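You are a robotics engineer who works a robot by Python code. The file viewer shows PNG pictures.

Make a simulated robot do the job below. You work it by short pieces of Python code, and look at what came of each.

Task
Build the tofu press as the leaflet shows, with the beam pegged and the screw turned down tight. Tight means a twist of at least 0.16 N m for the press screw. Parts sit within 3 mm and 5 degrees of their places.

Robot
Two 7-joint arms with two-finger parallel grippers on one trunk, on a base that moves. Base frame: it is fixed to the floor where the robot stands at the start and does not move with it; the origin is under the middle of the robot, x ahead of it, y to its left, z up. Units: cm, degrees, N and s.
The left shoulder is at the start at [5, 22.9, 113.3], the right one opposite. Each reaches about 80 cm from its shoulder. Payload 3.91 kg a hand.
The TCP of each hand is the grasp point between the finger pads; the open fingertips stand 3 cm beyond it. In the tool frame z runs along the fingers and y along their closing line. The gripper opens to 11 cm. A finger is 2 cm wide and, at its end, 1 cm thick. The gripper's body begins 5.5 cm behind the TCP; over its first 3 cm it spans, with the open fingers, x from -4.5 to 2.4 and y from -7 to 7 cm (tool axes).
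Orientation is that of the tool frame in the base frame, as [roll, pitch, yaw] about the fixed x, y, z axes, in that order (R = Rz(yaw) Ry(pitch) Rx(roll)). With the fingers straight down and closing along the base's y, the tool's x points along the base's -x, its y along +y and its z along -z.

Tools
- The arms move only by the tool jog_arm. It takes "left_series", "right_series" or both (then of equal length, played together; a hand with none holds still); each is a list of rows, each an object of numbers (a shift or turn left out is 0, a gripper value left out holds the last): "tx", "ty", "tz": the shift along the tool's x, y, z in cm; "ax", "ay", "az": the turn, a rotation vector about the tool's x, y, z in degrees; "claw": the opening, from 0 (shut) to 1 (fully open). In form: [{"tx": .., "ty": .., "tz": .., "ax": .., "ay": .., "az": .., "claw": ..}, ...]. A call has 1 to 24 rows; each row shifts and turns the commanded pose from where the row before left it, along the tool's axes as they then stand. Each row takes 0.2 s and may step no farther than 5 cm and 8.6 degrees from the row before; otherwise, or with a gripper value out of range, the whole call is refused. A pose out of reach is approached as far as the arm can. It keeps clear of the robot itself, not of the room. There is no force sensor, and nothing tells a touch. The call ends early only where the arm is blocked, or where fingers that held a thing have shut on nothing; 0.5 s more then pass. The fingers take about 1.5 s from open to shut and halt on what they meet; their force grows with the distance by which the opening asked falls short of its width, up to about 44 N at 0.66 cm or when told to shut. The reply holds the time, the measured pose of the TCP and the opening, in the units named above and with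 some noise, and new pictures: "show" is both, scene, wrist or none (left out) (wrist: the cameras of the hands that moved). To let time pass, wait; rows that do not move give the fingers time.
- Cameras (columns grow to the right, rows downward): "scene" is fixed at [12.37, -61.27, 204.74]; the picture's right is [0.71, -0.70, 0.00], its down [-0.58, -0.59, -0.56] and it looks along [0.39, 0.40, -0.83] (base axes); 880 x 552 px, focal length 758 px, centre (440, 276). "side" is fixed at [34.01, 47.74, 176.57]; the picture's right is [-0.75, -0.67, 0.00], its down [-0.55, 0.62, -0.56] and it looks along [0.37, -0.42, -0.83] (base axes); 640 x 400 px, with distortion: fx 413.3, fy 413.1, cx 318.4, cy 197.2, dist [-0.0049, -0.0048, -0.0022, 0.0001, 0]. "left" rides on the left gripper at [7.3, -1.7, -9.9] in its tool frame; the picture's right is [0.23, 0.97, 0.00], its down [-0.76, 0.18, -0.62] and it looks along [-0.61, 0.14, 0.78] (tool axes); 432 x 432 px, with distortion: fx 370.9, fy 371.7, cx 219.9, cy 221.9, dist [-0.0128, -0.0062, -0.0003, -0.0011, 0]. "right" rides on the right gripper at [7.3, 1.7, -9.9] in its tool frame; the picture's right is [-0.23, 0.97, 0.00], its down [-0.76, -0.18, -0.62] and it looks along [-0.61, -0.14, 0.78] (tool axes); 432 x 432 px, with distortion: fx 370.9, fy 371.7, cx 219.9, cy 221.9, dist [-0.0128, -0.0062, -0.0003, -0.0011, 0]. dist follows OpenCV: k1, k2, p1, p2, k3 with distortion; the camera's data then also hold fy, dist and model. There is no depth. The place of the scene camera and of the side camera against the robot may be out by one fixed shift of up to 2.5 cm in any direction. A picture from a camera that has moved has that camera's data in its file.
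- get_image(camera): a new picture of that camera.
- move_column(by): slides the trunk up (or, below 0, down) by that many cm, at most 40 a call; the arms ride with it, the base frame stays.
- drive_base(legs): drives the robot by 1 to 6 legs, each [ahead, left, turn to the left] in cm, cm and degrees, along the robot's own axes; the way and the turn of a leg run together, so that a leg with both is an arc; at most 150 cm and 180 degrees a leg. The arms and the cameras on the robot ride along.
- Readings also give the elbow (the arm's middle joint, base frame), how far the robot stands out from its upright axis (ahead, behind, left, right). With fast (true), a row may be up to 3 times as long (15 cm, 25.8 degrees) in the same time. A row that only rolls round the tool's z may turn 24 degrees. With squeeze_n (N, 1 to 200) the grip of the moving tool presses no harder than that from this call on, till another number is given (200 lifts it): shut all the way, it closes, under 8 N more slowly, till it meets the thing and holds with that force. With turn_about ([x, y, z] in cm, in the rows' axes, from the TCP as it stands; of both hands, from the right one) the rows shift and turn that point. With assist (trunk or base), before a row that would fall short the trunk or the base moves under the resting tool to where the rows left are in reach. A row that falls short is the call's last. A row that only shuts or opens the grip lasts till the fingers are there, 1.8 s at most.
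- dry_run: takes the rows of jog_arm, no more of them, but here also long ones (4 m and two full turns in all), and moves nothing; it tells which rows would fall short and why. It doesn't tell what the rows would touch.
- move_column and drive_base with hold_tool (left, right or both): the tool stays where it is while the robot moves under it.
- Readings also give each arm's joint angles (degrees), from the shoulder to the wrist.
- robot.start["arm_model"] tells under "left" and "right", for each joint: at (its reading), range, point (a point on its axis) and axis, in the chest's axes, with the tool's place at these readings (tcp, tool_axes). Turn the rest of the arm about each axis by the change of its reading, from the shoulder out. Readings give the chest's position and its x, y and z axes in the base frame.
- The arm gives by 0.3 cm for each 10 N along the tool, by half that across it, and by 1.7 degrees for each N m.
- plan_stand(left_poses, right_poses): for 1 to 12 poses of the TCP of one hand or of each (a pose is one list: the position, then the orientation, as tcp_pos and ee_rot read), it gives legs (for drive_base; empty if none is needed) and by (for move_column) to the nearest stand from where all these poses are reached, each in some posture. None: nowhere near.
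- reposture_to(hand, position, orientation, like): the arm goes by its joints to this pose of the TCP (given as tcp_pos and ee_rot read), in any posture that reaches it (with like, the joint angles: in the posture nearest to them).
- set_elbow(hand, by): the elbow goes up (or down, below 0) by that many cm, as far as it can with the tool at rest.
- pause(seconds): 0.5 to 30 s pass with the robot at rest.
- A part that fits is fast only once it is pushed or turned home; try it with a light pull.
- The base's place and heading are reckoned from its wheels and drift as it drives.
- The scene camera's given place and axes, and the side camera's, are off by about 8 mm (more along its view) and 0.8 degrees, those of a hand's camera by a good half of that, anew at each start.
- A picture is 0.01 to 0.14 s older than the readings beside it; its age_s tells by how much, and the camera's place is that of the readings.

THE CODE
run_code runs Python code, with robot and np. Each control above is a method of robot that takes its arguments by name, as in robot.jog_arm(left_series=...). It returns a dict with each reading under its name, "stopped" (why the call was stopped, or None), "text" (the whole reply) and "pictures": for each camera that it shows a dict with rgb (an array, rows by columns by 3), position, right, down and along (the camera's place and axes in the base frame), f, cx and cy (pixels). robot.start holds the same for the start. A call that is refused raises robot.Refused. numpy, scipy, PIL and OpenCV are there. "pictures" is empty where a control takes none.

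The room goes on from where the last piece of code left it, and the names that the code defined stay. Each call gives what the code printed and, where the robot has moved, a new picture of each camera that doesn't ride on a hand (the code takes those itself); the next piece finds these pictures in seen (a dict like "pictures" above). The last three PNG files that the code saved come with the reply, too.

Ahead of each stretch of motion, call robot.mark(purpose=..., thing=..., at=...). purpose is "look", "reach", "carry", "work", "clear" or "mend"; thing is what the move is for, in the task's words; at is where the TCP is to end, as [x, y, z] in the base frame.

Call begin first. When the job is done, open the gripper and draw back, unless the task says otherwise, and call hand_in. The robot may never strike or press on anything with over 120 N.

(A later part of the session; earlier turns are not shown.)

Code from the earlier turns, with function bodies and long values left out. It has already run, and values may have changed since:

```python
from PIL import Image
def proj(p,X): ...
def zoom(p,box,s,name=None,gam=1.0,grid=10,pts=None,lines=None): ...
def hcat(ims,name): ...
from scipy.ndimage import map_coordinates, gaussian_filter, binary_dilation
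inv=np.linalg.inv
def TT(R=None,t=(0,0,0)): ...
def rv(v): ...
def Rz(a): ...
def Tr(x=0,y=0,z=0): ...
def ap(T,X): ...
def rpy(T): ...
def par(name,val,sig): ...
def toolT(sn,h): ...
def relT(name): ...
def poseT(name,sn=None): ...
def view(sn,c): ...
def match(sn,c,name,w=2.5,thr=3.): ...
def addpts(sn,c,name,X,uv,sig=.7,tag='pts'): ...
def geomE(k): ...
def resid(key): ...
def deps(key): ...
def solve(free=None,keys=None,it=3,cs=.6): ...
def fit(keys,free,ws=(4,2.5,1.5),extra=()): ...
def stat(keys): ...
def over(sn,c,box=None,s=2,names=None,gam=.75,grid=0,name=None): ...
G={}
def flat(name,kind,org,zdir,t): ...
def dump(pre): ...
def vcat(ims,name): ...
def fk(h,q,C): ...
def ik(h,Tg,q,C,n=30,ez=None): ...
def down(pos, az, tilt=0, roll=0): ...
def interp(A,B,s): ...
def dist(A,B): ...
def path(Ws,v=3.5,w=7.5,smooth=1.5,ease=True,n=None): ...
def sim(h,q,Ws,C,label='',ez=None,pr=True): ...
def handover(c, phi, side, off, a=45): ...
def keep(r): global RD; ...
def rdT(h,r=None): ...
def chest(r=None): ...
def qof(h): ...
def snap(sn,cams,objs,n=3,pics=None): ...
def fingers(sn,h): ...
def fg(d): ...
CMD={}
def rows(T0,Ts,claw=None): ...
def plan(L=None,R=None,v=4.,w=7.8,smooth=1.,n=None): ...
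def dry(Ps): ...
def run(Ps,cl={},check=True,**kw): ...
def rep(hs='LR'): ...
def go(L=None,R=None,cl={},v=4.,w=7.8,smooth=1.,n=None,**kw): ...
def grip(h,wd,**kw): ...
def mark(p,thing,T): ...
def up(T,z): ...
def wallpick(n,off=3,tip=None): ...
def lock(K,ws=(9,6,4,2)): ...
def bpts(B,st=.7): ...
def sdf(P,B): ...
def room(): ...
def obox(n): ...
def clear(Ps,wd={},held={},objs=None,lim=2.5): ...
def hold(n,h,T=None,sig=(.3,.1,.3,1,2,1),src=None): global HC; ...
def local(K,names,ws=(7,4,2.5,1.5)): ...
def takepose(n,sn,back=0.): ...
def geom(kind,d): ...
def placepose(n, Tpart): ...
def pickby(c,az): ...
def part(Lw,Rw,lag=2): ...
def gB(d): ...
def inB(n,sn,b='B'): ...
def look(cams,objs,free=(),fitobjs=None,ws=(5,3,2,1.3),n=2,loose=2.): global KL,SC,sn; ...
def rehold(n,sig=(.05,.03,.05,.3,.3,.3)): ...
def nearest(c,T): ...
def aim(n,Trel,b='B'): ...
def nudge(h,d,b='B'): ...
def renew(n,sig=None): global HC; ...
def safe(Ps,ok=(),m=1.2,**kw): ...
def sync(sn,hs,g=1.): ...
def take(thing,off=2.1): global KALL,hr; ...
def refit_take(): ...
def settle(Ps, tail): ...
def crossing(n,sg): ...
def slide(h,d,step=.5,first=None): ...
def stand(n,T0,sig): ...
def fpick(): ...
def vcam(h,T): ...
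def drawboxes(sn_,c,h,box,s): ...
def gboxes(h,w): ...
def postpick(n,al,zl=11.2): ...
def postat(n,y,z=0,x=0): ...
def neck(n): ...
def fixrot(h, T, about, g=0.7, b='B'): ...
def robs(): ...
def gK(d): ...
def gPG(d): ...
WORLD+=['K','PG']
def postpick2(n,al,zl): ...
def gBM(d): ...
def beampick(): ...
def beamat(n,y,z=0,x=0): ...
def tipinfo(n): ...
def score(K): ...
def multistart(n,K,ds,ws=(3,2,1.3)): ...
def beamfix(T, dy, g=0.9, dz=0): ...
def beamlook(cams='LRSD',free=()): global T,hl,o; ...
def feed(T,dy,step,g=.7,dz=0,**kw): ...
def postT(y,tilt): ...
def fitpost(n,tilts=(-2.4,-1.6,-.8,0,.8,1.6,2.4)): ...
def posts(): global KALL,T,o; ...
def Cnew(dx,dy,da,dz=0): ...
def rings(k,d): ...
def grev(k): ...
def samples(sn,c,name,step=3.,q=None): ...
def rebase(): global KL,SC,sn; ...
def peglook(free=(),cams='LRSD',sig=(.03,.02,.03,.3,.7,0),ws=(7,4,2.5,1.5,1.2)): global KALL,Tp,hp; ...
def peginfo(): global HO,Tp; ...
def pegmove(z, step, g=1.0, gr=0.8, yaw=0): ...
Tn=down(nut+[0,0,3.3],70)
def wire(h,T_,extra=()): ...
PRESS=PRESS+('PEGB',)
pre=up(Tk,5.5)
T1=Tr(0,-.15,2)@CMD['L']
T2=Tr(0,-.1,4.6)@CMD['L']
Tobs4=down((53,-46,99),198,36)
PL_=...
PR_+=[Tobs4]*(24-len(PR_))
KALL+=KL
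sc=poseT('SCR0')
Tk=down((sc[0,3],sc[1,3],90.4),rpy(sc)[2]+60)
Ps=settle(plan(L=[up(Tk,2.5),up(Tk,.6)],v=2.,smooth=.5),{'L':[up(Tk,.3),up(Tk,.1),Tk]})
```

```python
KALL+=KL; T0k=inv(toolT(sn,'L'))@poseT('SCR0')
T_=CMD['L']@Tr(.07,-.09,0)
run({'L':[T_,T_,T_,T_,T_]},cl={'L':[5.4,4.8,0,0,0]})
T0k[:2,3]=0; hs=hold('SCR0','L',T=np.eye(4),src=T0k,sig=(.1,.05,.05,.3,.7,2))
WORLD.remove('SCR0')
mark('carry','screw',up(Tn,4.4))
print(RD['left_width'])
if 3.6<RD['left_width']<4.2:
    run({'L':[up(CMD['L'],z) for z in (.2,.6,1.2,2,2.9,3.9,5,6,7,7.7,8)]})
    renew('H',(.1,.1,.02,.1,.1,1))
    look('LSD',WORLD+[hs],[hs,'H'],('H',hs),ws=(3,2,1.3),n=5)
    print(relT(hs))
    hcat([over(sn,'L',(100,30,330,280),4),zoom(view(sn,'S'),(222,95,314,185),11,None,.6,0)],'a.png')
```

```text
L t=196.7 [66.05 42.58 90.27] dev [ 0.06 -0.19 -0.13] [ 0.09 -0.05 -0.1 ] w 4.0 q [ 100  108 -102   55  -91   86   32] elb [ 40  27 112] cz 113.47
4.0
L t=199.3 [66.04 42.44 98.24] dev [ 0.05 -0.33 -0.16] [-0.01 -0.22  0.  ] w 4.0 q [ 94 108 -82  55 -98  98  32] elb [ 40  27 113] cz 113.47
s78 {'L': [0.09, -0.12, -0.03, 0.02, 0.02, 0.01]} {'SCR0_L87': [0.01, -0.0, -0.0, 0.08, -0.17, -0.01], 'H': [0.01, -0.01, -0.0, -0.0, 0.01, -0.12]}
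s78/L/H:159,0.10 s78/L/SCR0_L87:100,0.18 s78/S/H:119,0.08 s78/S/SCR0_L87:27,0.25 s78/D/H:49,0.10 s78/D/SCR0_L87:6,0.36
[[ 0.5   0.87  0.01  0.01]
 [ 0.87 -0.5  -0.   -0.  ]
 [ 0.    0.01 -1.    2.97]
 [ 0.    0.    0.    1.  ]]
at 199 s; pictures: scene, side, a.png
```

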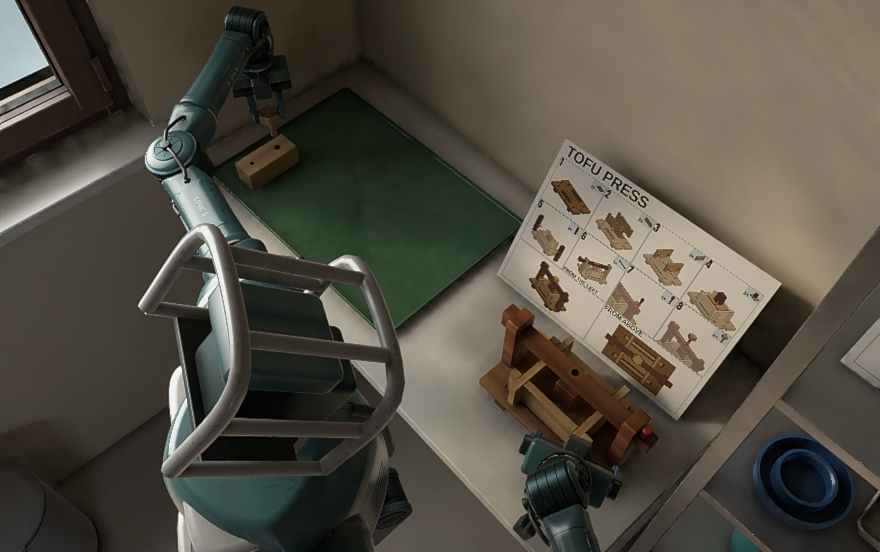

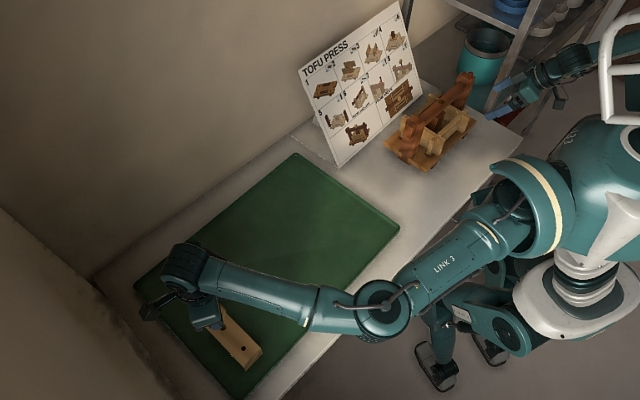

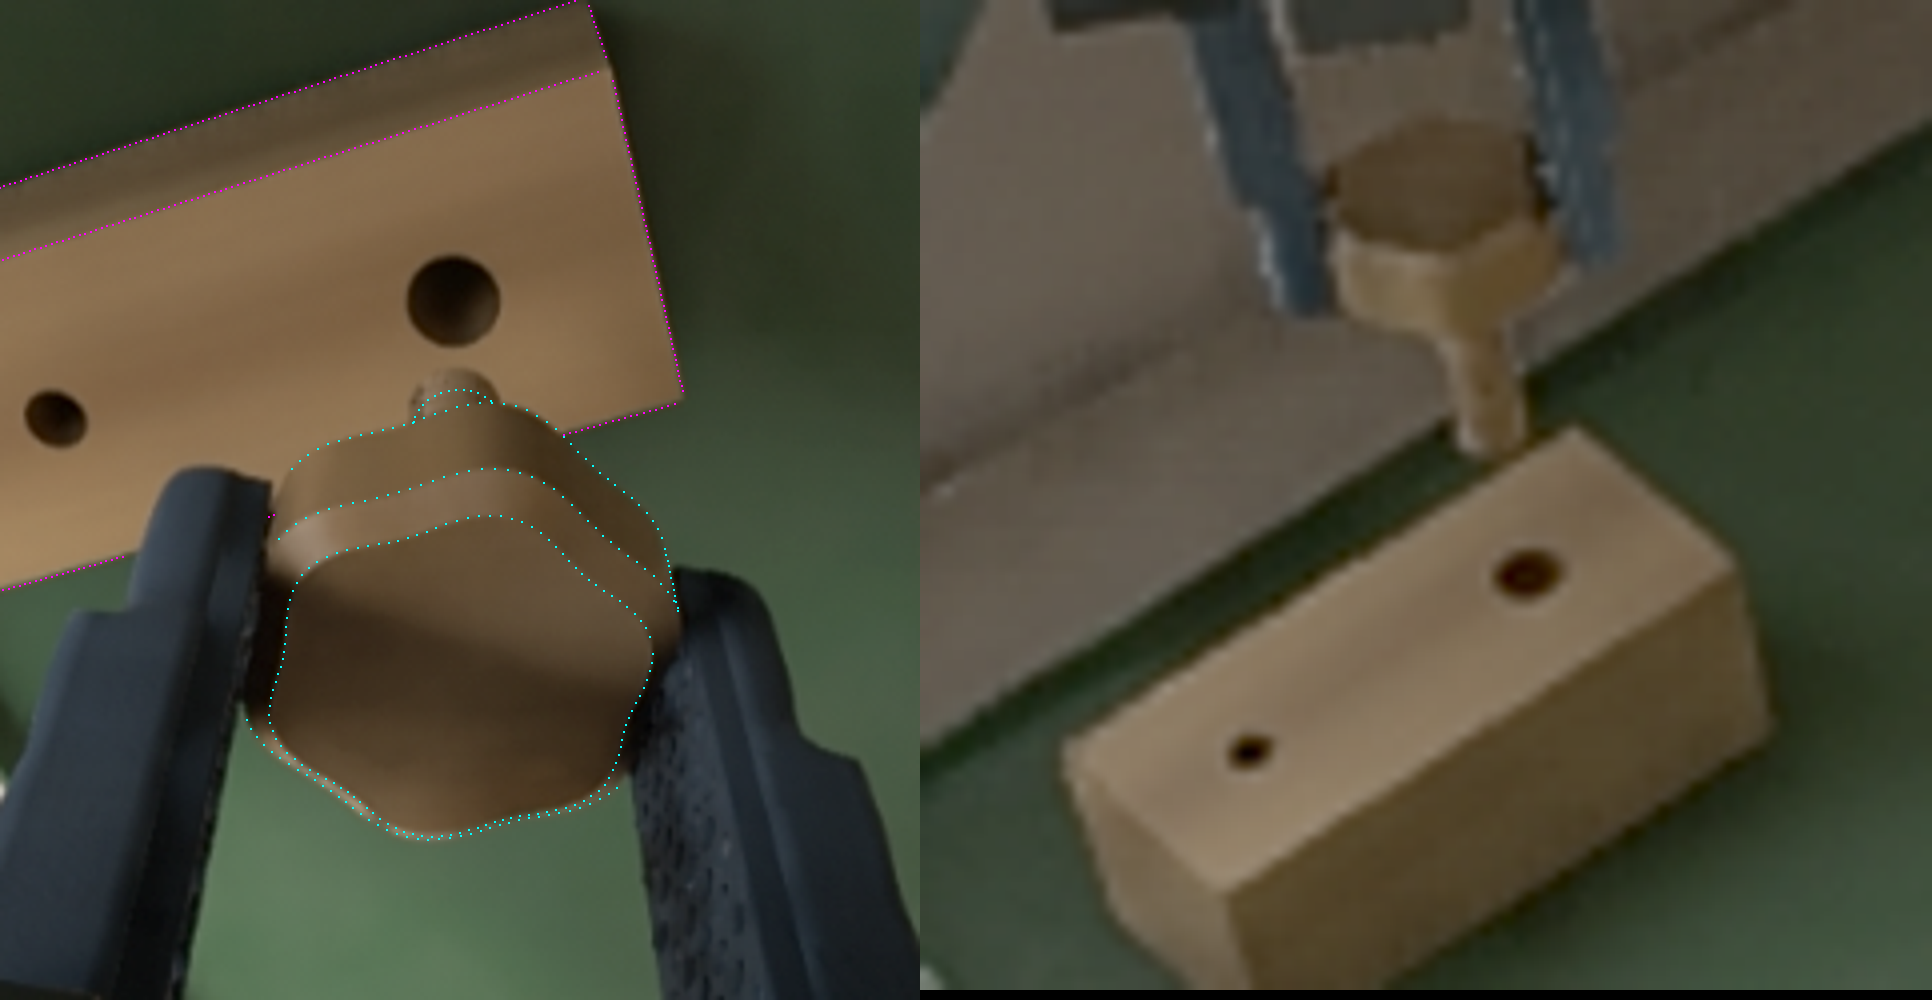

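```python
KALL+=KL
d=G['d:SCR'].copy(); d[3:7]=[.6,4.75,.2,.45]; par('d:SCR',d,[0,0,0,.05,.3,.1,.1,0])
nut=ap(poseT('BB'),[0,0,2.4]); Tn=down(nut+[0,0,2.97+4.75],72); pre=up(Tn,1.1)
Ps=settle(plan(L=[down((65.5,10,103),60),down((65,-18,108.3),62),down((65,-29,108.3),68),up(pre,.8),pre],v=4.2,n=23),{'L':[pre]})
safe(Ps,('held-BB',),held={'L':hs})
q=qof('L')
for T_ in Ps['L'][3::4]+[up(Tn,-4.4)]: q=sim('L',q,[T_],chest(),'')
run(Ps)
def scrlook(free=(),cams='LRSD',sig=(.03,.02,.03,.2,.5,1),ws=(7,4,2.5,1.5,1.2)):
    global hs
    hs=rehold(hs,sig); look(cams,WORLD+[hs],[hs]+list(free),PRESS+(hs,),ws=ws,n=4); scrinfo()
def scrinfo():
    global Ts_,NU
    Bi=inv(poseT('B')); Ts_=Bi@poseT(hs,sn); NU=ap(Bi@poseT('BB'),[0,0,G['d:BM'][1]]); L_=G['d:SCR'][4]
    print('nut',NU,'tip-nut',ap(Ts_,[0,0,-L_])-NU,'knob-nut',Ts_[:3,3]-NU,'tilt',np.degrees(Ts_[:2,2]),'in hand',relT(hs)[:3,3],np.degrees(relT(hs)[:2,2]),rpy(relT(hs))[2].round(2))
    Tl=Bi@toolT(sn,'L'); print('tool',Tl[:3,3],rpy(Tl)); robs()
scrlook()
hcat([over(sn,'L',(100,20,330,250),4),zoom(view(sn,'R'),(270,200,370,320),8,None,.8,0)],'a.png')
```

```text
rows 24 close: {'Lheld-PL': (1.96, 18), 'Lheld-BB': (1.1, 23)}
L           err 0.0 marg  12 minj6  99 [ 96 115 -82  86 -93 103  56] elb [ 37  28 113] wr [ 66  31 119]
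L           err 0.0 marg   9 minj6 103 [ 98 110 -81 111 -86 106  88] elb [ 39  27 113] wr [ 66  16 121]
L           err 0.0 marg   7 minj6 106 [ 99  90 -78 122 -78 108 120] elb [ 49  24 114] wr [ 65   0 124]
L           err 0.0 marg   7 minj6 108 [101  61 -77 116 -75 108 146] elb [ 60  13 117] wr [ 65 -15 127]
L           err 0.0 marg   8 minj6 104 [102  33 -81  97 -78 104 162] elb [ 64  -1 119] wr [ 65 -30 127]
L           err 0.0 marg   7 minj6 100 [100  22 -84  87 -81 100 165] elb [ 64  -7 119] wr [ 65 -37 125]
L           err 0.0 marg   7 minj6  95 [ 95  23 -87  90 -85  95 165] elb [ 65  -7 116] wr [ 65 -37 119]
L t=204.2 [ 65.03 -37.08 105.61] dev [ 0.14 -0.17  0.1 ] [ 0.   0.  -0.2] w 4.0 q [106  22 -91  86 -76  95 163] elb [ 64  -7 121] cz 113.45
s79 {'L': [0.06, 0.0, -0.02, -0.07, -0.01, -0.11], 'R': [0.01, 0.09, 0.02, 0.03, -0.01, -0.12]} {'SCR0_L89': [0.02, -0.01, -0.02, 0.15, 0.2, 0.09]}
s79/L/B:143,0.27 s79/L/W1:115,0.22 s79/L/W2:104,0.19 s79/L/W3:48,0.22 s79/L/PR:45,0.23 s79/L/BB:107,0.18 s79/L/PEGB:4,0.54 s79/L/SCR0_L89:97,0.20 s79/R/B:212,0.23 s79/R/W1:75,0.18 s79/R/W2:158,0.26 s79/R/W3:115,0.14 s79/R/W4:67,0.17 s79/R/PR:127,0.22 s79/R/PL:4,0.37 s79/R/BB:178,0.20 s79/R/PEGB:33,0.23 s79/R/SCR0_L89:28,0.78 s79/S/B:162,0.14 s79/S/W1:47,0.15 s79/S/W2:92,0.27 s79/S/W3:84,0.22 s79/S/W4:61,0.24 s79/S/PR:72,0.21 s79/S/PL:81,0.17 s79/S/BB:218,0.19 s79/S/PEGB:10,0.24 s79/S/SCR0_L89:18,0.50 s79/D/B:55,0.15 s79/D/W1:7,0.50 s79/D/W2:11,0.18 s79/D/W3:33,0.20 s79/D/W4:2,0.41 s79/D/PR:21,0.32 s79/D/PL:35,0.11 s79/D/BB:35,0.27 s79/D/SCR0_L89:21,0.26
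nut [-0.03 -0.11 11.41] tip-nut [ 0.21 -0.07  1.23] knob-nut [ 0.2  -0.06  5.98] tilt [-0.13  0.12] in hand [ 0.03 -0.01  2.95] [ 0.15 -0.04] 60.02
tool [ 0.17 -0.21 20.34] [179.88  -0.06  74.06]
right hand in board frame [-11.62  -9.59  13.77] [-179.91   35.82 -159.77]
at 204 s; pictures: scene, side, a.png
```

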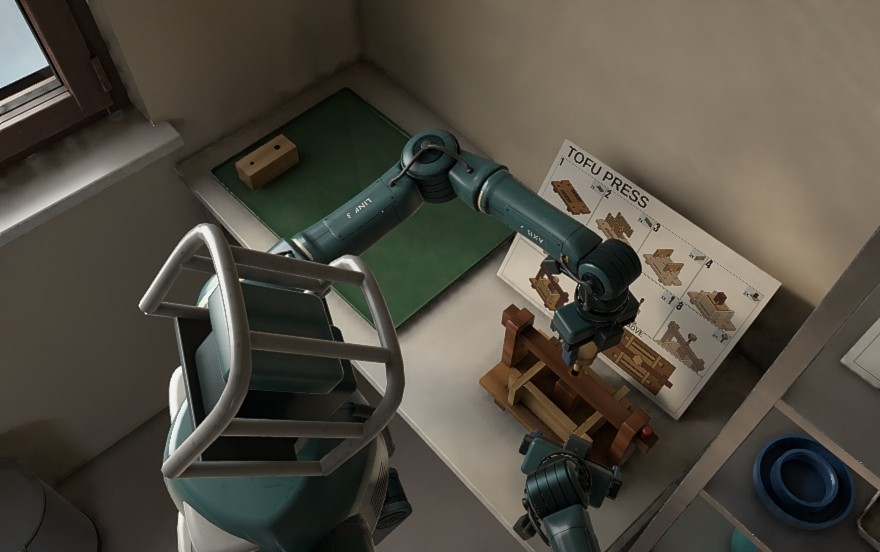

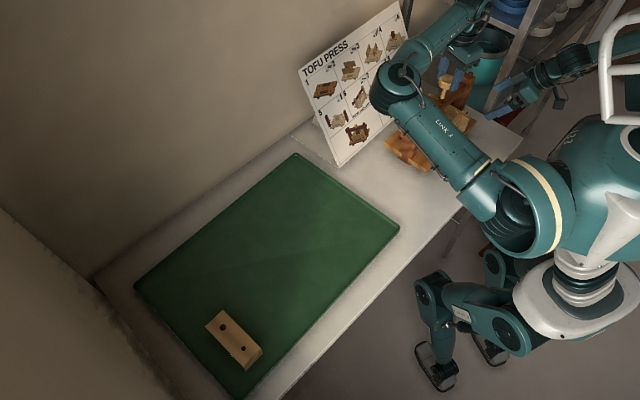

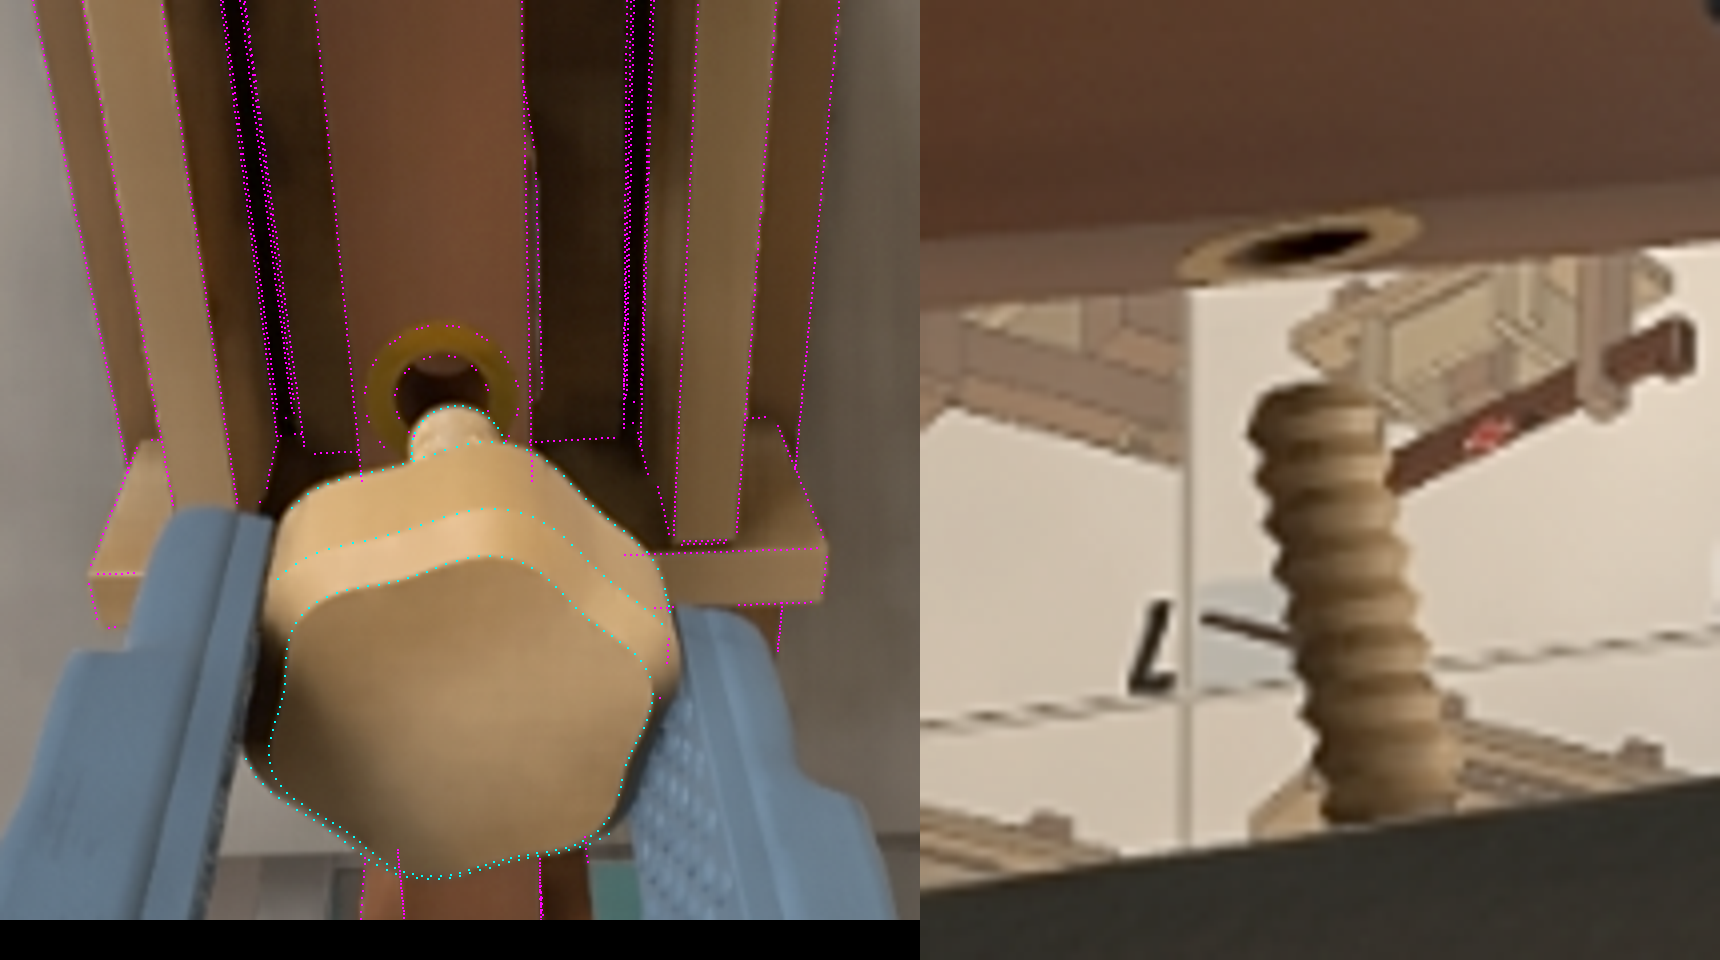

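```python
q=view(sn,'R'); Tw=poseT(hs,sn); o_=ap(inv(Tw),q['position']); a0=np.arctan2(o_[1],o_[0])
zz=np.arange(-.6,-5.2,-.01); aa=a0+np.radians(np.arange(-80,81,.5)); 
X=np.stack([.56*np.cos(aa)[None]+0*zz[:,None],.56*np.sin(aa)[None]+0*zz[:,None],zz[:,None]+0*aa[None]],-1)
uv=proj(q,ap(Tw,X.reshape(-1,3))); U=np.stack([map_coordinates(q['rgb'][...,c].astype(float),[uv[:,1],uv[:,0]],order=3) for c in range(3)],-1).reshape(len(zz),len(aa),3)
g=U.mean(2); g=g-gaussian_filter(g,(30,0)); m=(zz<-1.4)&(zz>-4.5)
ps=np.arange(.3,.7,.002); 
for j in (80,120,160,200,240):
    F=(g[m,j-10:j+10].mean(1)[None]*np.exp(2j*np.pi*zz[m][None]/ps[:,None])).sum(1); k=np.abs(F).argmax(); F4=(g[m,j-10:j+10].mean(1)*np.exp(2j*np.pi*zz[m]/.4)).sum(); print(round(np.degrees(aa[j]-a0)),ps[k].round(3),round(np.degrees(np.angle(F4))))
e=np.array([-np.sin(a0),np.cos(a0),0]); ss=np.arange(-1.5,1.5,.01); z2=np.arange(-.6,-6.6,-.01)
X=ss[None,:,None]*e+z2[:,None,None]*np.array([0,0,1.]); uv=proj(q,ap(Tw,X.reshape(-1,3))); V=np.stack([map_coordinates(q['rgb'][...,c].astype(float),[uv[:,1],uv[:,0]],order=3) for c in range(3)],-1).reshape(len(z2),len(ss),3)
V[::4,[90,150,210]]=[0,255,255]; V[[415],::4]=[0,255,255]
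hcat([Image.fromarray(np.clip(x,0,255).astype(np.uint8)).resize((int(x.shape[1]*1.6),int(x.shape[0]*1.6))) for x in (U,V)],'a.png')
```

```text
-40 0.404 62
-20 0.402 61
0 0.398 52
20 0.384 35
40 0.654 71
at 204 s; pictures: a.png
```

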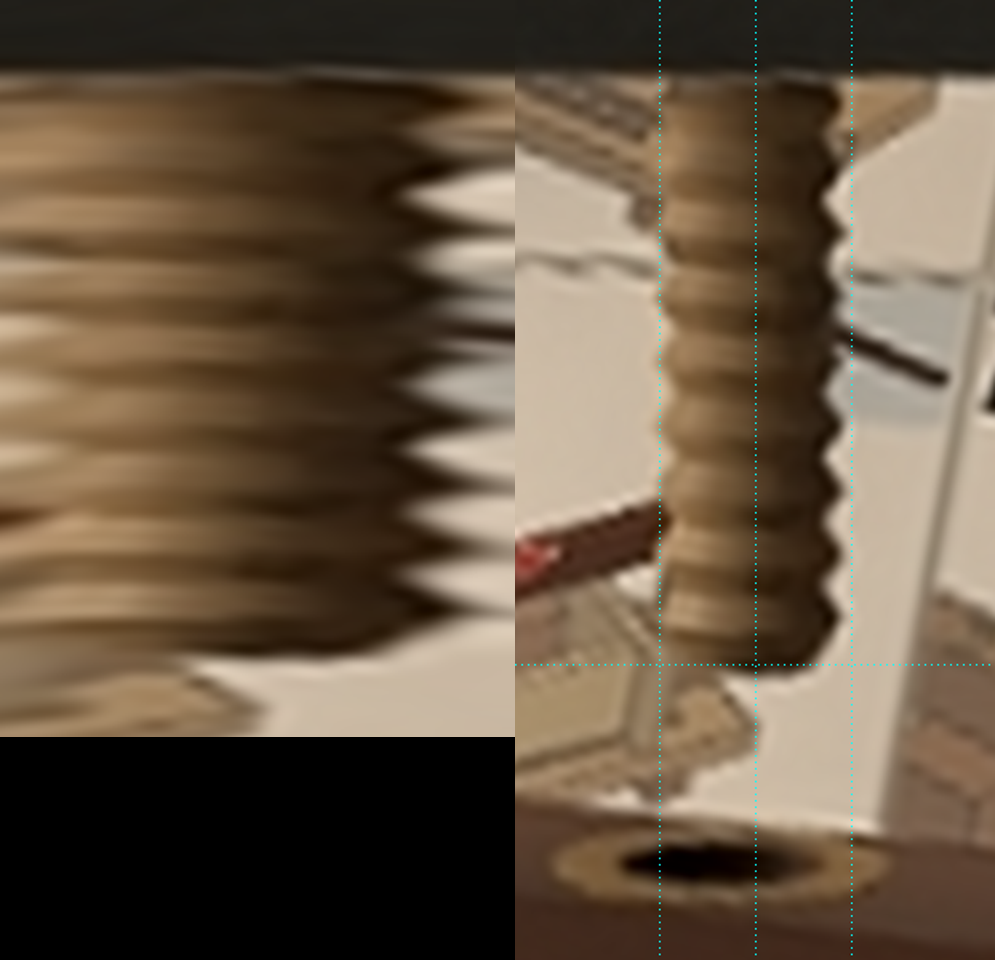

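```python
d=G['d:SCR'].copy(); d[3:7]=[.56,4.72,.2,.45]; par('d:SCR',d,0)
def scrmove(z,step,g=1.,gr=.8):
    Bw=poseT('B'); tip=ap(Ts_,[0,0,-G['d:SCR'][4]]); a=Ts_[:3,2]; piv=tip if tip[2]>NU[2] else tip+a*(NU[2]-tip[2])/a[2]
    Rm=TT(rv(gr*np.degrees(np.cross(a,[0,0,1])))); e=(NU-piv)*[g,g,0]; dz=NU[2]+z-tip[2]
    T1=Bw@Tr(*(piv+e))@Rm@Tr(*-piv)@inv(Bw)@CMD['L']; n=int(np.ceil(abs(dz)/step)); m=max(1,n//2)
    return [up(interp(CMD['L'],T1,min(1,(i+1)/m)),dz*(i+1)/n) for i in range(n)]
local(KL,[hs],(2,1.5,1.2)); scrinfo()
run({'L':scrmove(.2,.3,g=.85,gr=.5)}); scrlook(ws=(3,2,1.5,1.2))
hcat([over(sn,'L',(150,60,280,190),6),over(sn,'R',(270,200,370,320),7)],'a.png')
```

```text
nut [-0.03 -0.11 11.41] tip-nut [ 0.22 -0.03  1.26] knob-nut [ 0.2  -0.04  5.98] tilt [-0.19 -0.19] in hand [ 0.04 -0.02  2.95] [-0.18 -0.01] 59.93
tool [ 0.17 -0.2  20.33] [179.88  -0.05  74.06]
right hand in board frame [-11.61  -9.59  13.78] [-179.93   35.81 -159.77]
L t=205.3 [ 64.76 -37.1  104.5 ] dev [ 0.04 -0.24  0.04] [ 0.06 -0.19 -0.2 ] w 4.0 q [105  22 -92  88 -76  94 164] elb [ 64  -7 121] cz 113.45
s80 {'L': [0.16, 0.03, -0.02, 0.0, 0.0, -0.05], 'R': [0.0, 0.09, 0.01, 0.01, -0.0, -0.11]} {'SCR0_L90': [0.01, -0.0, -0.01, 0.14, 0.09, -0.04]}
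s80/L/B:150,0.23 s80/L/W1:119,0.21 s80/L/W2:106,0.19 s80/L/W3:44,0.15 s80/L/PR:48,0.25 s80/L/BB:116,0.20 s80/L/SCR0_L90:95,0.16 s80/R/B:209,0.23 s80/R/W1:77,0.19 s80/R/W2:157,0.26 s80/R/W3:115,0.13 s80/R/W4:69,0.19 s80/R/PR:126,0.22 s80/R/PL:4,0.39 s80/R/BB:179,0.20 s80/R/PEGB:32,0.21 s80/R/SCR0_L90:37,0.43 s80/S/B:163,0.14 s80/S/W1:46,0.19 s80/S/W2:94,0.27 s80/S/W3:80,0.21 s80/S/W4:59,0.23 s80/S/PR:72,0.22 s80/S/PL:81,0.17 s80/S/BB:222,0.17 s80/S/PEGB:10,0.23 s80/S/SCR0_L90:20,0.27 s80/D/B:54,0.14 s80/D/W1:9,0.35 s80/D/W2:14,0.29 s80/D/W3:33,0.19 s80/D/W4:1,0.27 s80/D/PR:19,0.29 s80/D/PL:32,0.15 s80/D/BB:33,0.18 s80/D/SCR0_L90:20,0.19
nut [-0.03 -0.11 11.41] tip-nut [-0.    0.04  0.18] knob-nut [-0.01  0.01  4.9 ] tilt [-0.09 -0.33] in hand [ 0.05 -0.02  2.94] [-0.27  0.13] 59.89
tool [-0.04 -0.16 19.25] [179.87  -0.07  74.01]
right hand in board frame [-11.62  -9.6   13.78] [-179.93   35.81 -159.79]
at 205 s; pictures: scene, side, a.png
```

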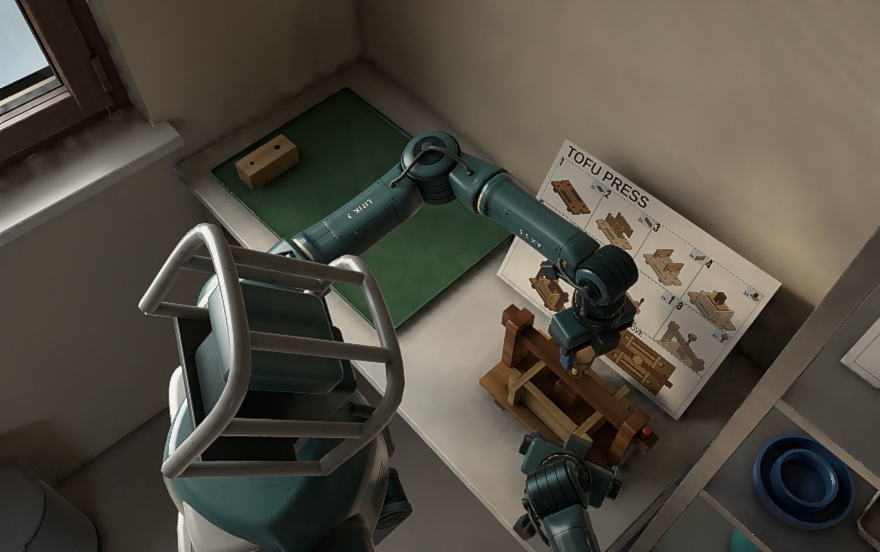

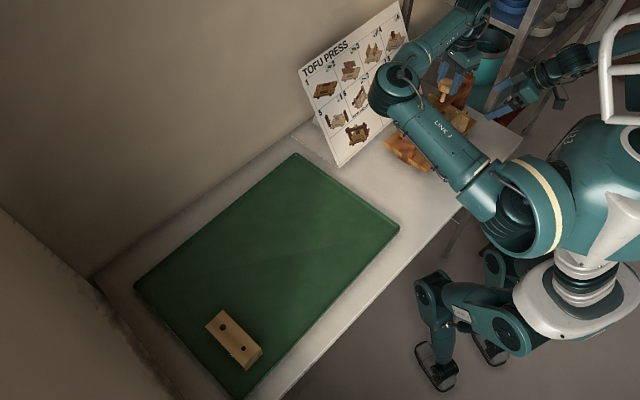

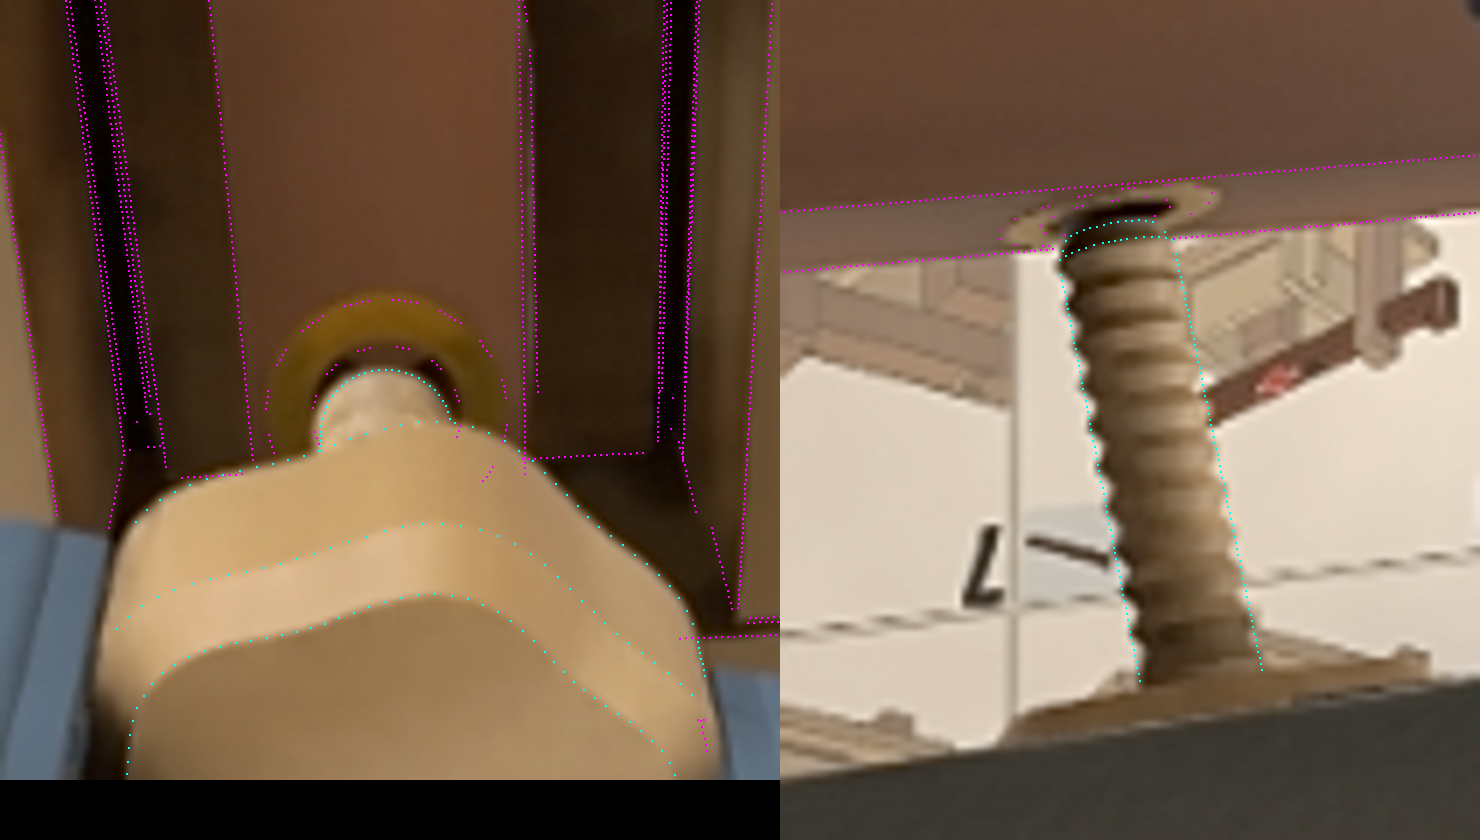

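```python
KALL+=[k for k in KL if k[1] in 'LR']
z0=rdT('L')[2,3]-CMD['L'][2,3]; tot=0
for i in range(9):
    dz=.6 if i==0 else .5
    run({'L':[up(CMD['L'],-dz*(j+1)/3) for j in range(3)]},check=False); tot+=dz
    e=rdT('L')[2,3]-CMD['L'][2,3]-z0; print(tot,e)
    if e>.15: break
scrlook(ws=(3,2,1.5,1.2))
hcat([over(sn,'L',(100,20,330,250),4),over(sn,'R',(260,140,380,320),5)],'a.png')
```

```text
L t=206.2 [ 64.87 -37.23 103.95] dev [ 0.15 -0.37  0.09] [ 0.09 -0.1  -0.2 ] w 4.0 q [104  22 -92  88 -77  94 164] elb [ 64  -7 121] cz 113.45
0.6 0.04999999999999716
L t=207.0 [ 64.97 -37.01 103.84] dev [ 0.25 -0.15  0.48] [-0.07 -0.26  0.2 ] w 4.0 q [104  22 -92  88 -77  94 164] elb [ 64  -7 120] cz 113.47
1.1 0.4399999999999977
s81 {'L': [0.07, -0.03, 0.03, -0.21, 0.07, -0.1], 'R': [0.01, 0.08, 0.03, -0.01, -0.05, -0.12]} {'SCR0_L91': [-0.0, 0.0, -0.0, 0.0, -0.03, 0.04]}
s81/L/B:151,0.30 s81/L/W1:121,0.19 s81/L/W2:105,0.28 s81/L/W3:42,0.15 s81/L/PR:42,0.43 s81/L/BB:119,0.36 s81/L/SCR0_L91:85,0.18 s81/R/B:210,0.22 s81/R/W1:75,0.22 s81/R/W2:154,0.27 s81/R/W3:115,0.14 s81/R/W4:75,0.19 s81/R/PR:126,0.25 s81/R/PL:4,0.12 s81/R/BB:175,0.23 s81/R/PEGB:32,0.28 s81/R/SCR0_L91:32,0.39 s81/S/B:159,0.15 s81/S/W1:43,0.12 s81/S/W2:97,0.26 s81/S/W3:82,0.24 s81/S/W4:59,0.23 s81/S/PR:73,0.30 s81/S/PL:81,0.35 s81/S/BB:211,0.26 s81/S/PEGB:10,0.48 s81/S/SCR0_L91:16,0.48 s81/D/B:54,0.16 s81/D/W1:8,0.15 s81/D/W2:14,0.48 s81/D/W3:33,0.25 s81/D/PR:19,0.21 s81/D/PL:30,0.10 s81/D/BB:30,0.39 s81/D/SCR0_L91:18,0.20
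nut [-0.03 -0.11 11.41] tip-nut [ 0.04 -0.   -0.5 ] knob-nut [ 0.01 -0.02  4.22] tilt [-0.3  -0.21] in hand [ 0.05 -0.02  2.94] [-0.24  0.13] 59.93
tool [-0.03 -0.18 18.57] [179.63  -0.04  74.47]
right hand in board frame [-11.65  -9.59  13.77] [-179.94   35.87 -159.76]
at 207 s; pictures: scene, side, a.png
```

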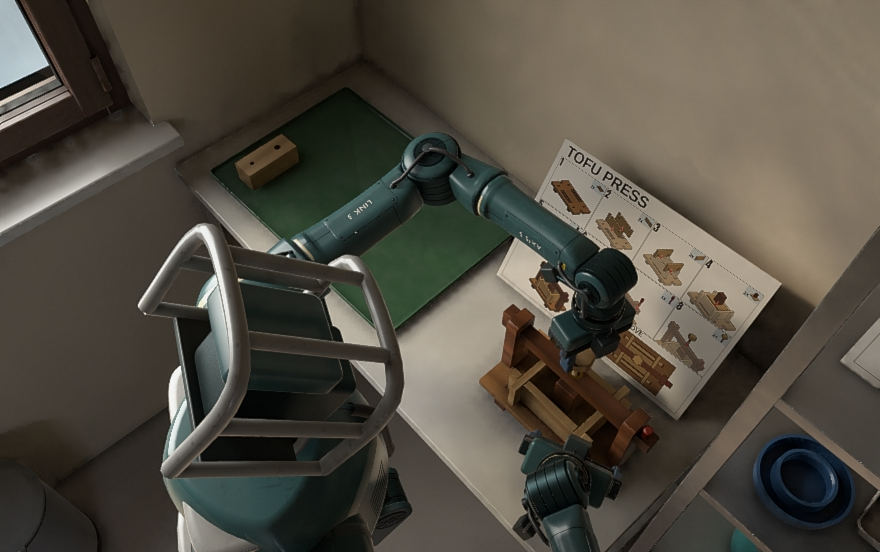

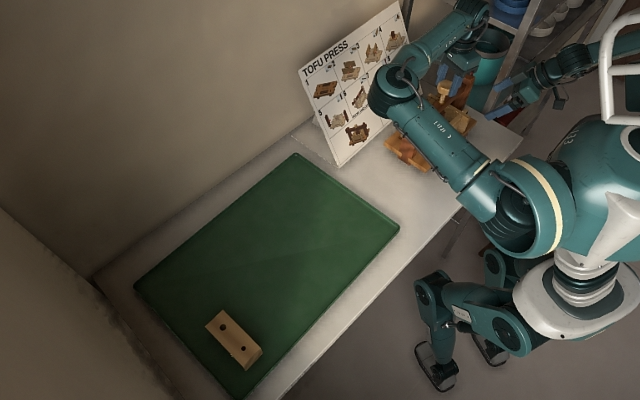

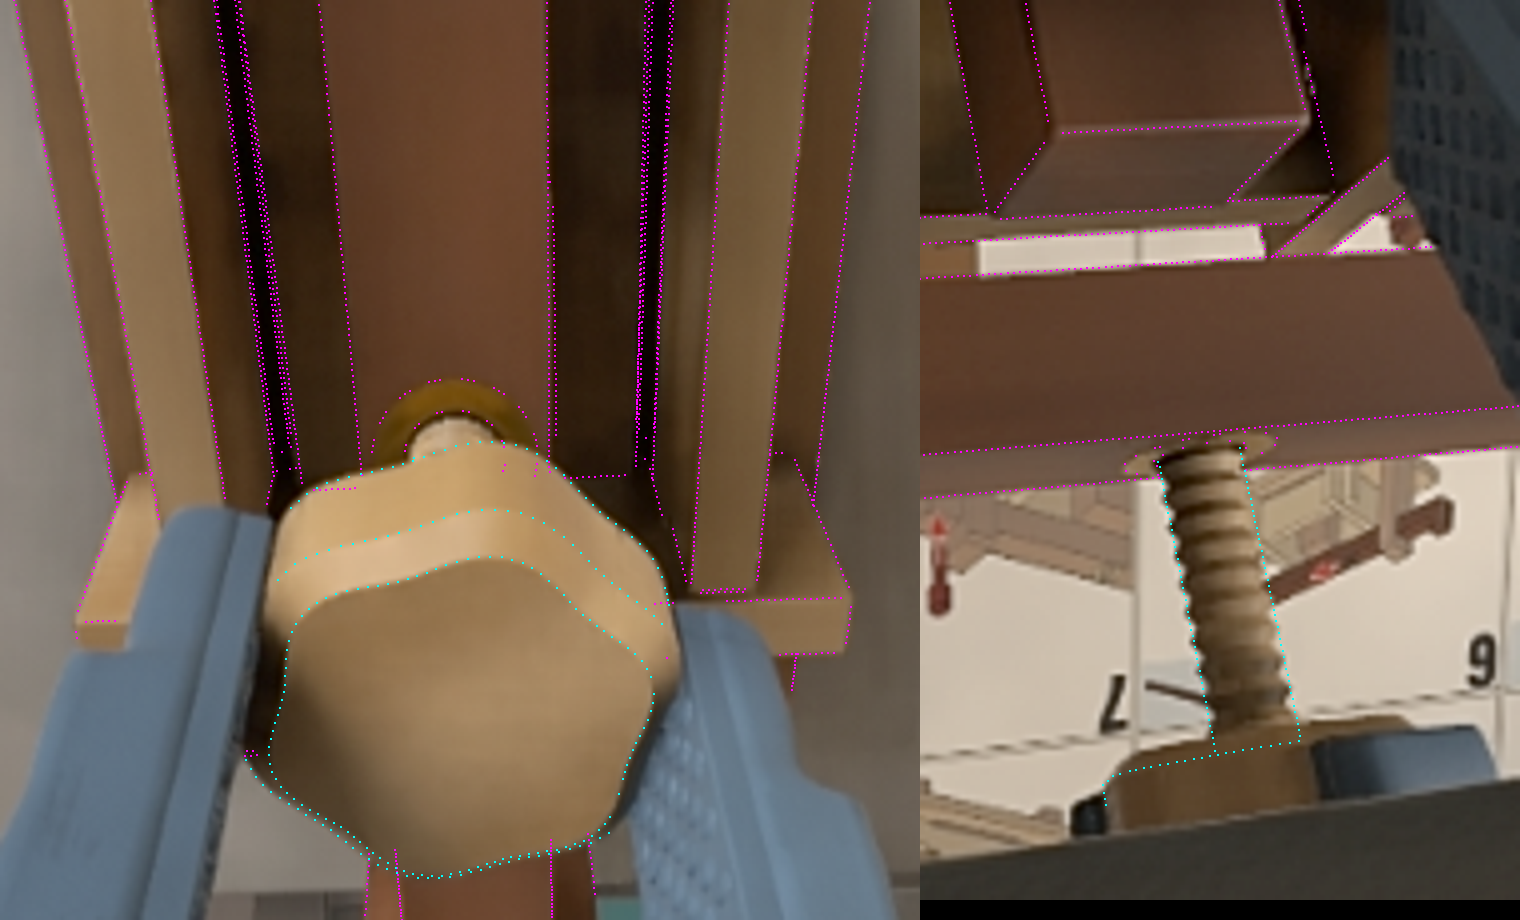

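```python
SL=[]; TURN=0
def slog():
    global SL
    Bi=inv(poseT('B')); Tl=Bi@toolT(sn,'L'); e=rdT('L')[:3,3]-CMD['L'][:3,3]
    SL.append((TURN,Ts_[2,3],rdT('L')[2,3],e[2])); print('turn %.0f knob z %.3f tcp z %.2f dev'%SL[-1][:3],e)
slog()
def twist(ang,dz,w=20,lat=(0,0),dz0=0):
    # clockwise from above by ang, going down dz with it
    n=max(2,int(np.ceil(abs(ang)/w+1))); s_=np.ones(n); s_[[0,-1]]=.5; s_=np.cumsum(s_)/s_.sum()
    return [Tr(lat[0]*x,lat[1]*x,-dz*x-dz0*min(1,3*x))@CMD['L']@Rz(ang*x) for x in s_]
mark('work','screw',up(Tn,-4.3))
run({'L':twist(120,0,15)}); TURN+=120
scrlook(ws=(3,2,1.5,1.2)); slog()
hcat([over(sn,'L',(100,20,330,250),4),over(sn,'R',(260,140,380,320),5)],'a.png')
```

```text
turn 0 knob z 15.632 tcp z 103.84 dev [ 0.25 -0.15  0.48]
L t=209.2 [ 64.96 -36.99 103.59] dev [ 0.24 -0.13  0.23] [ 0.02 -0.02  0.2 ] w 4.0 q [ 99  22 -86  88 -82  98  45] elb [ 64  -7 118] cz 113.45
s82 {'L': [-0.11, -0.04, -0.08, -0.01, 0.05, -0.12], 'R': [0.0, 0.11, 0.03, 0.03, -0.05, -0.16]} {'SCR0_L92': [-0.01, -0.0, 0.01, 0.07, -0.21, 0.13]}
s82/L/B:88,0.56 s82/L/W1:117,0.35 s82/L/W2:66,0.74 s82/L/W3:59,0.36 s82/L/W4:60,0.17 s82/L/PR:4,0.22 s82/L/PL:128,0.48 s82/L/BB:252,0.25 s82/L/SCR0_L92:92,0.20 s82/R/B:212,0.23 s82/R/W1:75,0.22 s82/R/W2:159,0.28 s82/R/W3:116,0.15 s82/R/W4:74,0.24 s82/R/PR:125,0.24 s82/R/PL:4,0.03 s82/R/BB:179,0.22 s82/R/PEGB:27,0.28 s82/R/SCR0_L92:36,0.47 s82/S/B:161,0.16 s82/S/W1:45,0.15 s82/S/W2:91,0.26 s82/S/W3:82,0.22 s82/S/W4:74,0.22 s82/S/PR:72,0.23 s82/S/PL:82,0.42 s82/S/BB:206,0.25 s82/S/PEGB:9,0.70 s82/S/SCR0_L92:14,0.22 s82/D/B:48,0.16 s82/D/W1:13,0.40 s82/D/W2:20,0.40 s82/D/W3:35,0.23 s82/D/PR:18,0.37 s82/D/PL:21,0.11 s82/D/BB:44,0.28 s82/D/SCR0_L92:19,0.19
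nut [-0.03 -0.11 11.41] tip-nut [ 0.03 -0.03 -0.7 ] knob-nut [ 0.01 -0.02  4.02] tilt [-0.19  0.08] in hand [ 0.03 -0.02  2.95] [-0.03  0.21] 60.06
tool [-0.06 -0.12 18.38] [179.88  -0.16 -45.6 ]
right hand in board frame [-11.64  -9.57  13.78] [-179.88   35.86 -159.72]
turn 120 knob z 15.426 tcp z 103.59 dev [ 0.24 -0.13  0.23]
at 209 s; pictures: scene, side, a.png
```

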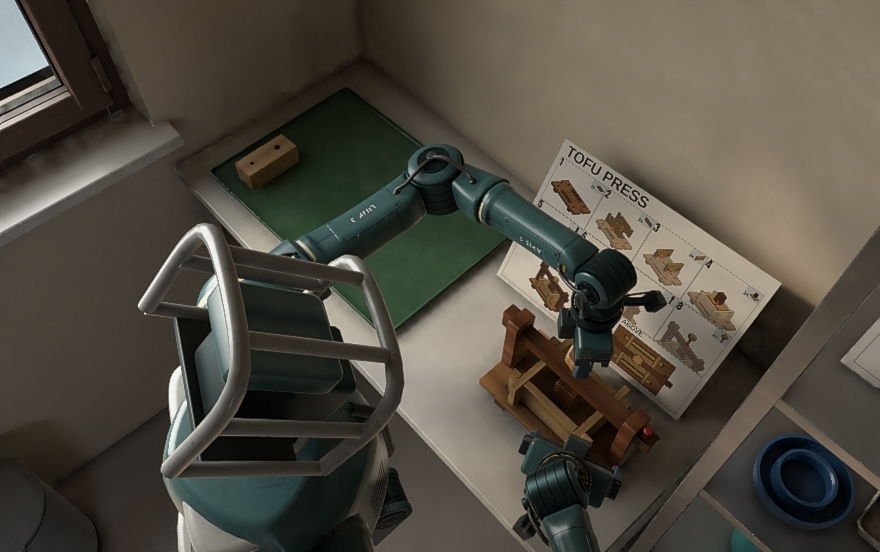

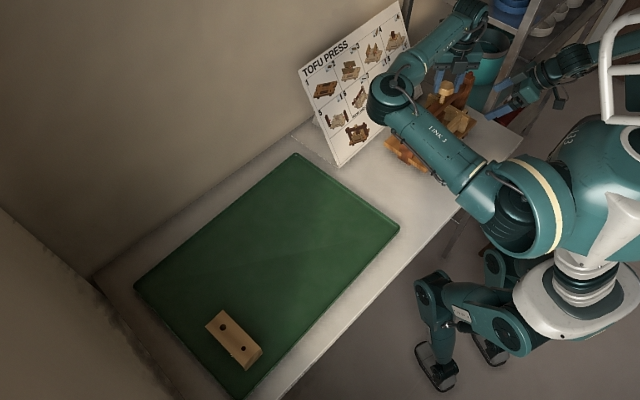

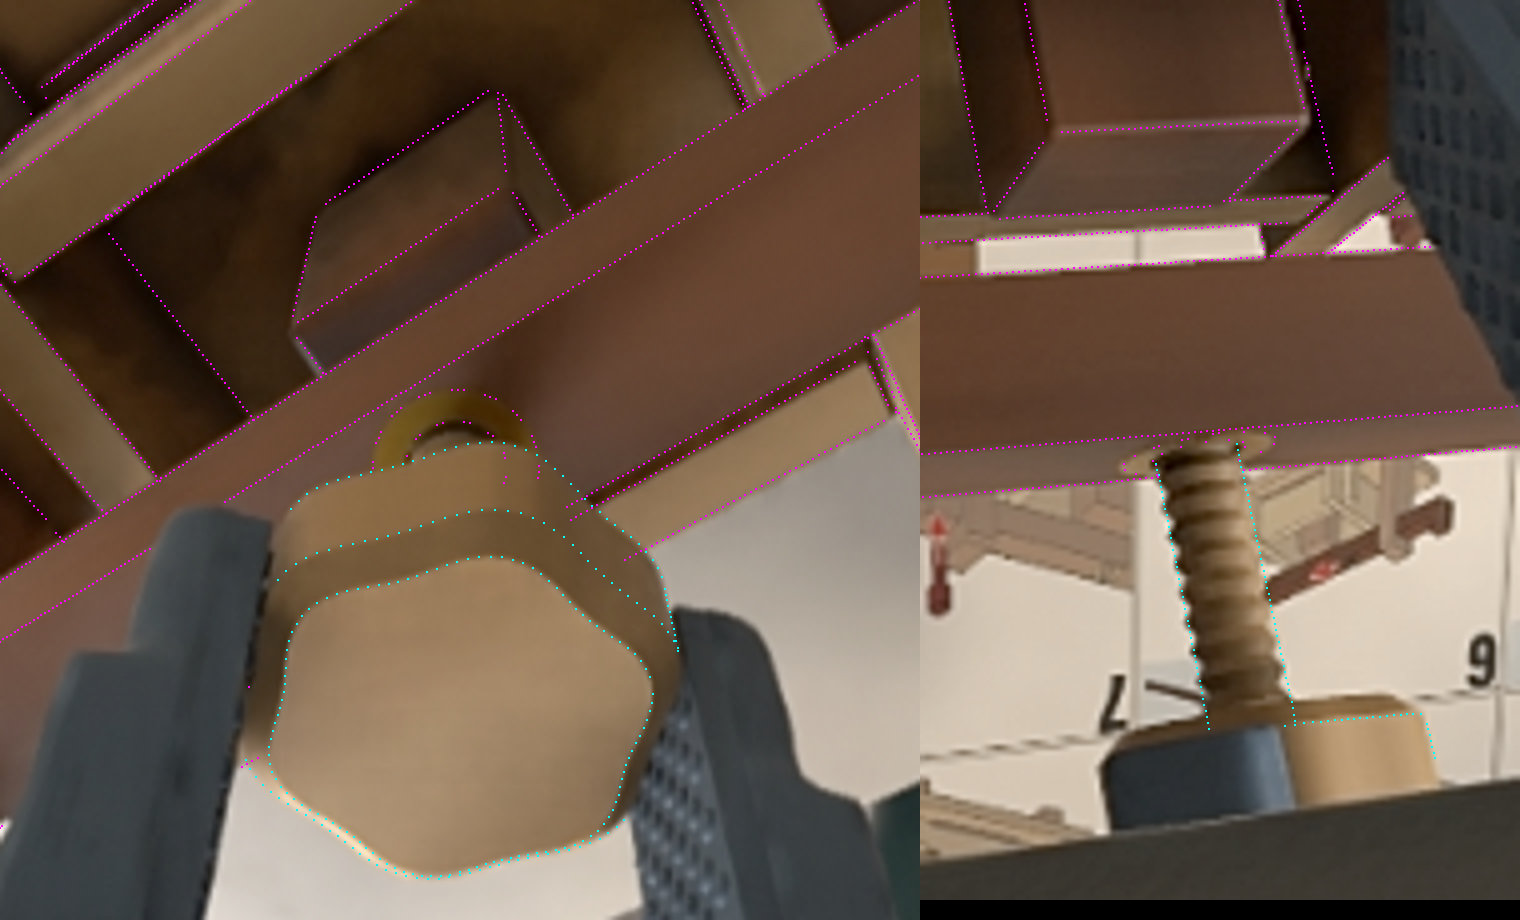

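```python
Ps={'L':twist(210,.42,18)}
safe(Ps,('held-BB','held'),held={},m=2.)
try: run(Ps); FAST={}
except robot.Refused as e:
    print('refused',e); FAST=dict(fast=True); run(Ps,**FAST)
TURN+=210
scrlook(ws=(3,2,1.5,1.2)); slog()
hcat([over(sn,'L',(100,20,330,250),4),over(sn,'R',(260,140,380,320),5)],'a.png')
```

```text
rows 13 close: {}
L t=212.3 [ 64.76 -37.25 103.1 ] dev [ 0.04 -0.39  0.16] [ 0.15 -0.39  0.1 ] w 4.0 q [  94   21  -80   88  -87  102 -164] elb [ 64  -8 116] cz 113.48
s83 {'L': [0.19, 0.17, -0.04, 0.1, 0.04, -0.11], 'R': [0.01, 0.1, 0.01, 0.03, -0.0, -0.14]} {'SCR0_L93': [0.0, 0.0, -0.01, 0.01, -0.0, 0.06]}
s83/L/B:80,0.20 s83/L/W1:94,0.20 s83/L/W2:48,0.37 s83/L/W3:49,0.21 s83/L/W4:31,0.18 s83/L/PR:5,0.22 s83/L/BB:148,0.08 s83/L/SCR0_L93:81,0.18 s83/R/B:211,0.23 s83/R/W1:77,0.21 s83/R/W2:159,0.26 s83/R/W3:116,0.14 s83/R/W4:73,0.17 s83/R/PR:126,0.24 s83/R/PL:4,0.05 s83/R/BB:171,0.21 s83/R/PEGB:29,0.38 s83/R/SCR0_L93:35,0.38 s83/S/B:162,0.13 s83/S/W1:45,0.13 s83/S/W2:91,0.23 s83/S/W3:81,0.21 s83/S/W4:57,0.23 s83/S/PR:67,0.19 s83/S/PL:82,0.31 s83/S/BB:203,0.20 s83/S/PEGB:11,0.40 s83/S/SCR0_L93:8,0.14 s83/D/B:46,0.15 s83/D/W1:17,0.20 s83/D/W2:24,0.33 s83/D/W3:36,0.18 s83/D/PR:16,0.31 s83/D/PL:17,0.21 s83/D/BB:47,0.17 s83/D/SCR0_L93:19,0.12
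nut [-0.03 -0.11 11.41] tip-nut [-0.01 -0.   -1.21] knob-nut [-0.   -0.01  3.51] tilt [ 0.08 -0.13] in hand [ 0.04 -0.02  2.94] [-0.03  0.22] 60.13
tool [-0.01 -0.16 17.85] [179.83  -0.12 104.31]
right hand in board frame [-11.64  -9.59  13.79] [-179.9    35.82 -159.75]
turn 330 knob z 14.913 tcp z 103.10 dev [ 0.04 -0.39  0.16]
at 212 s; pictures: scene, side, a.png
```

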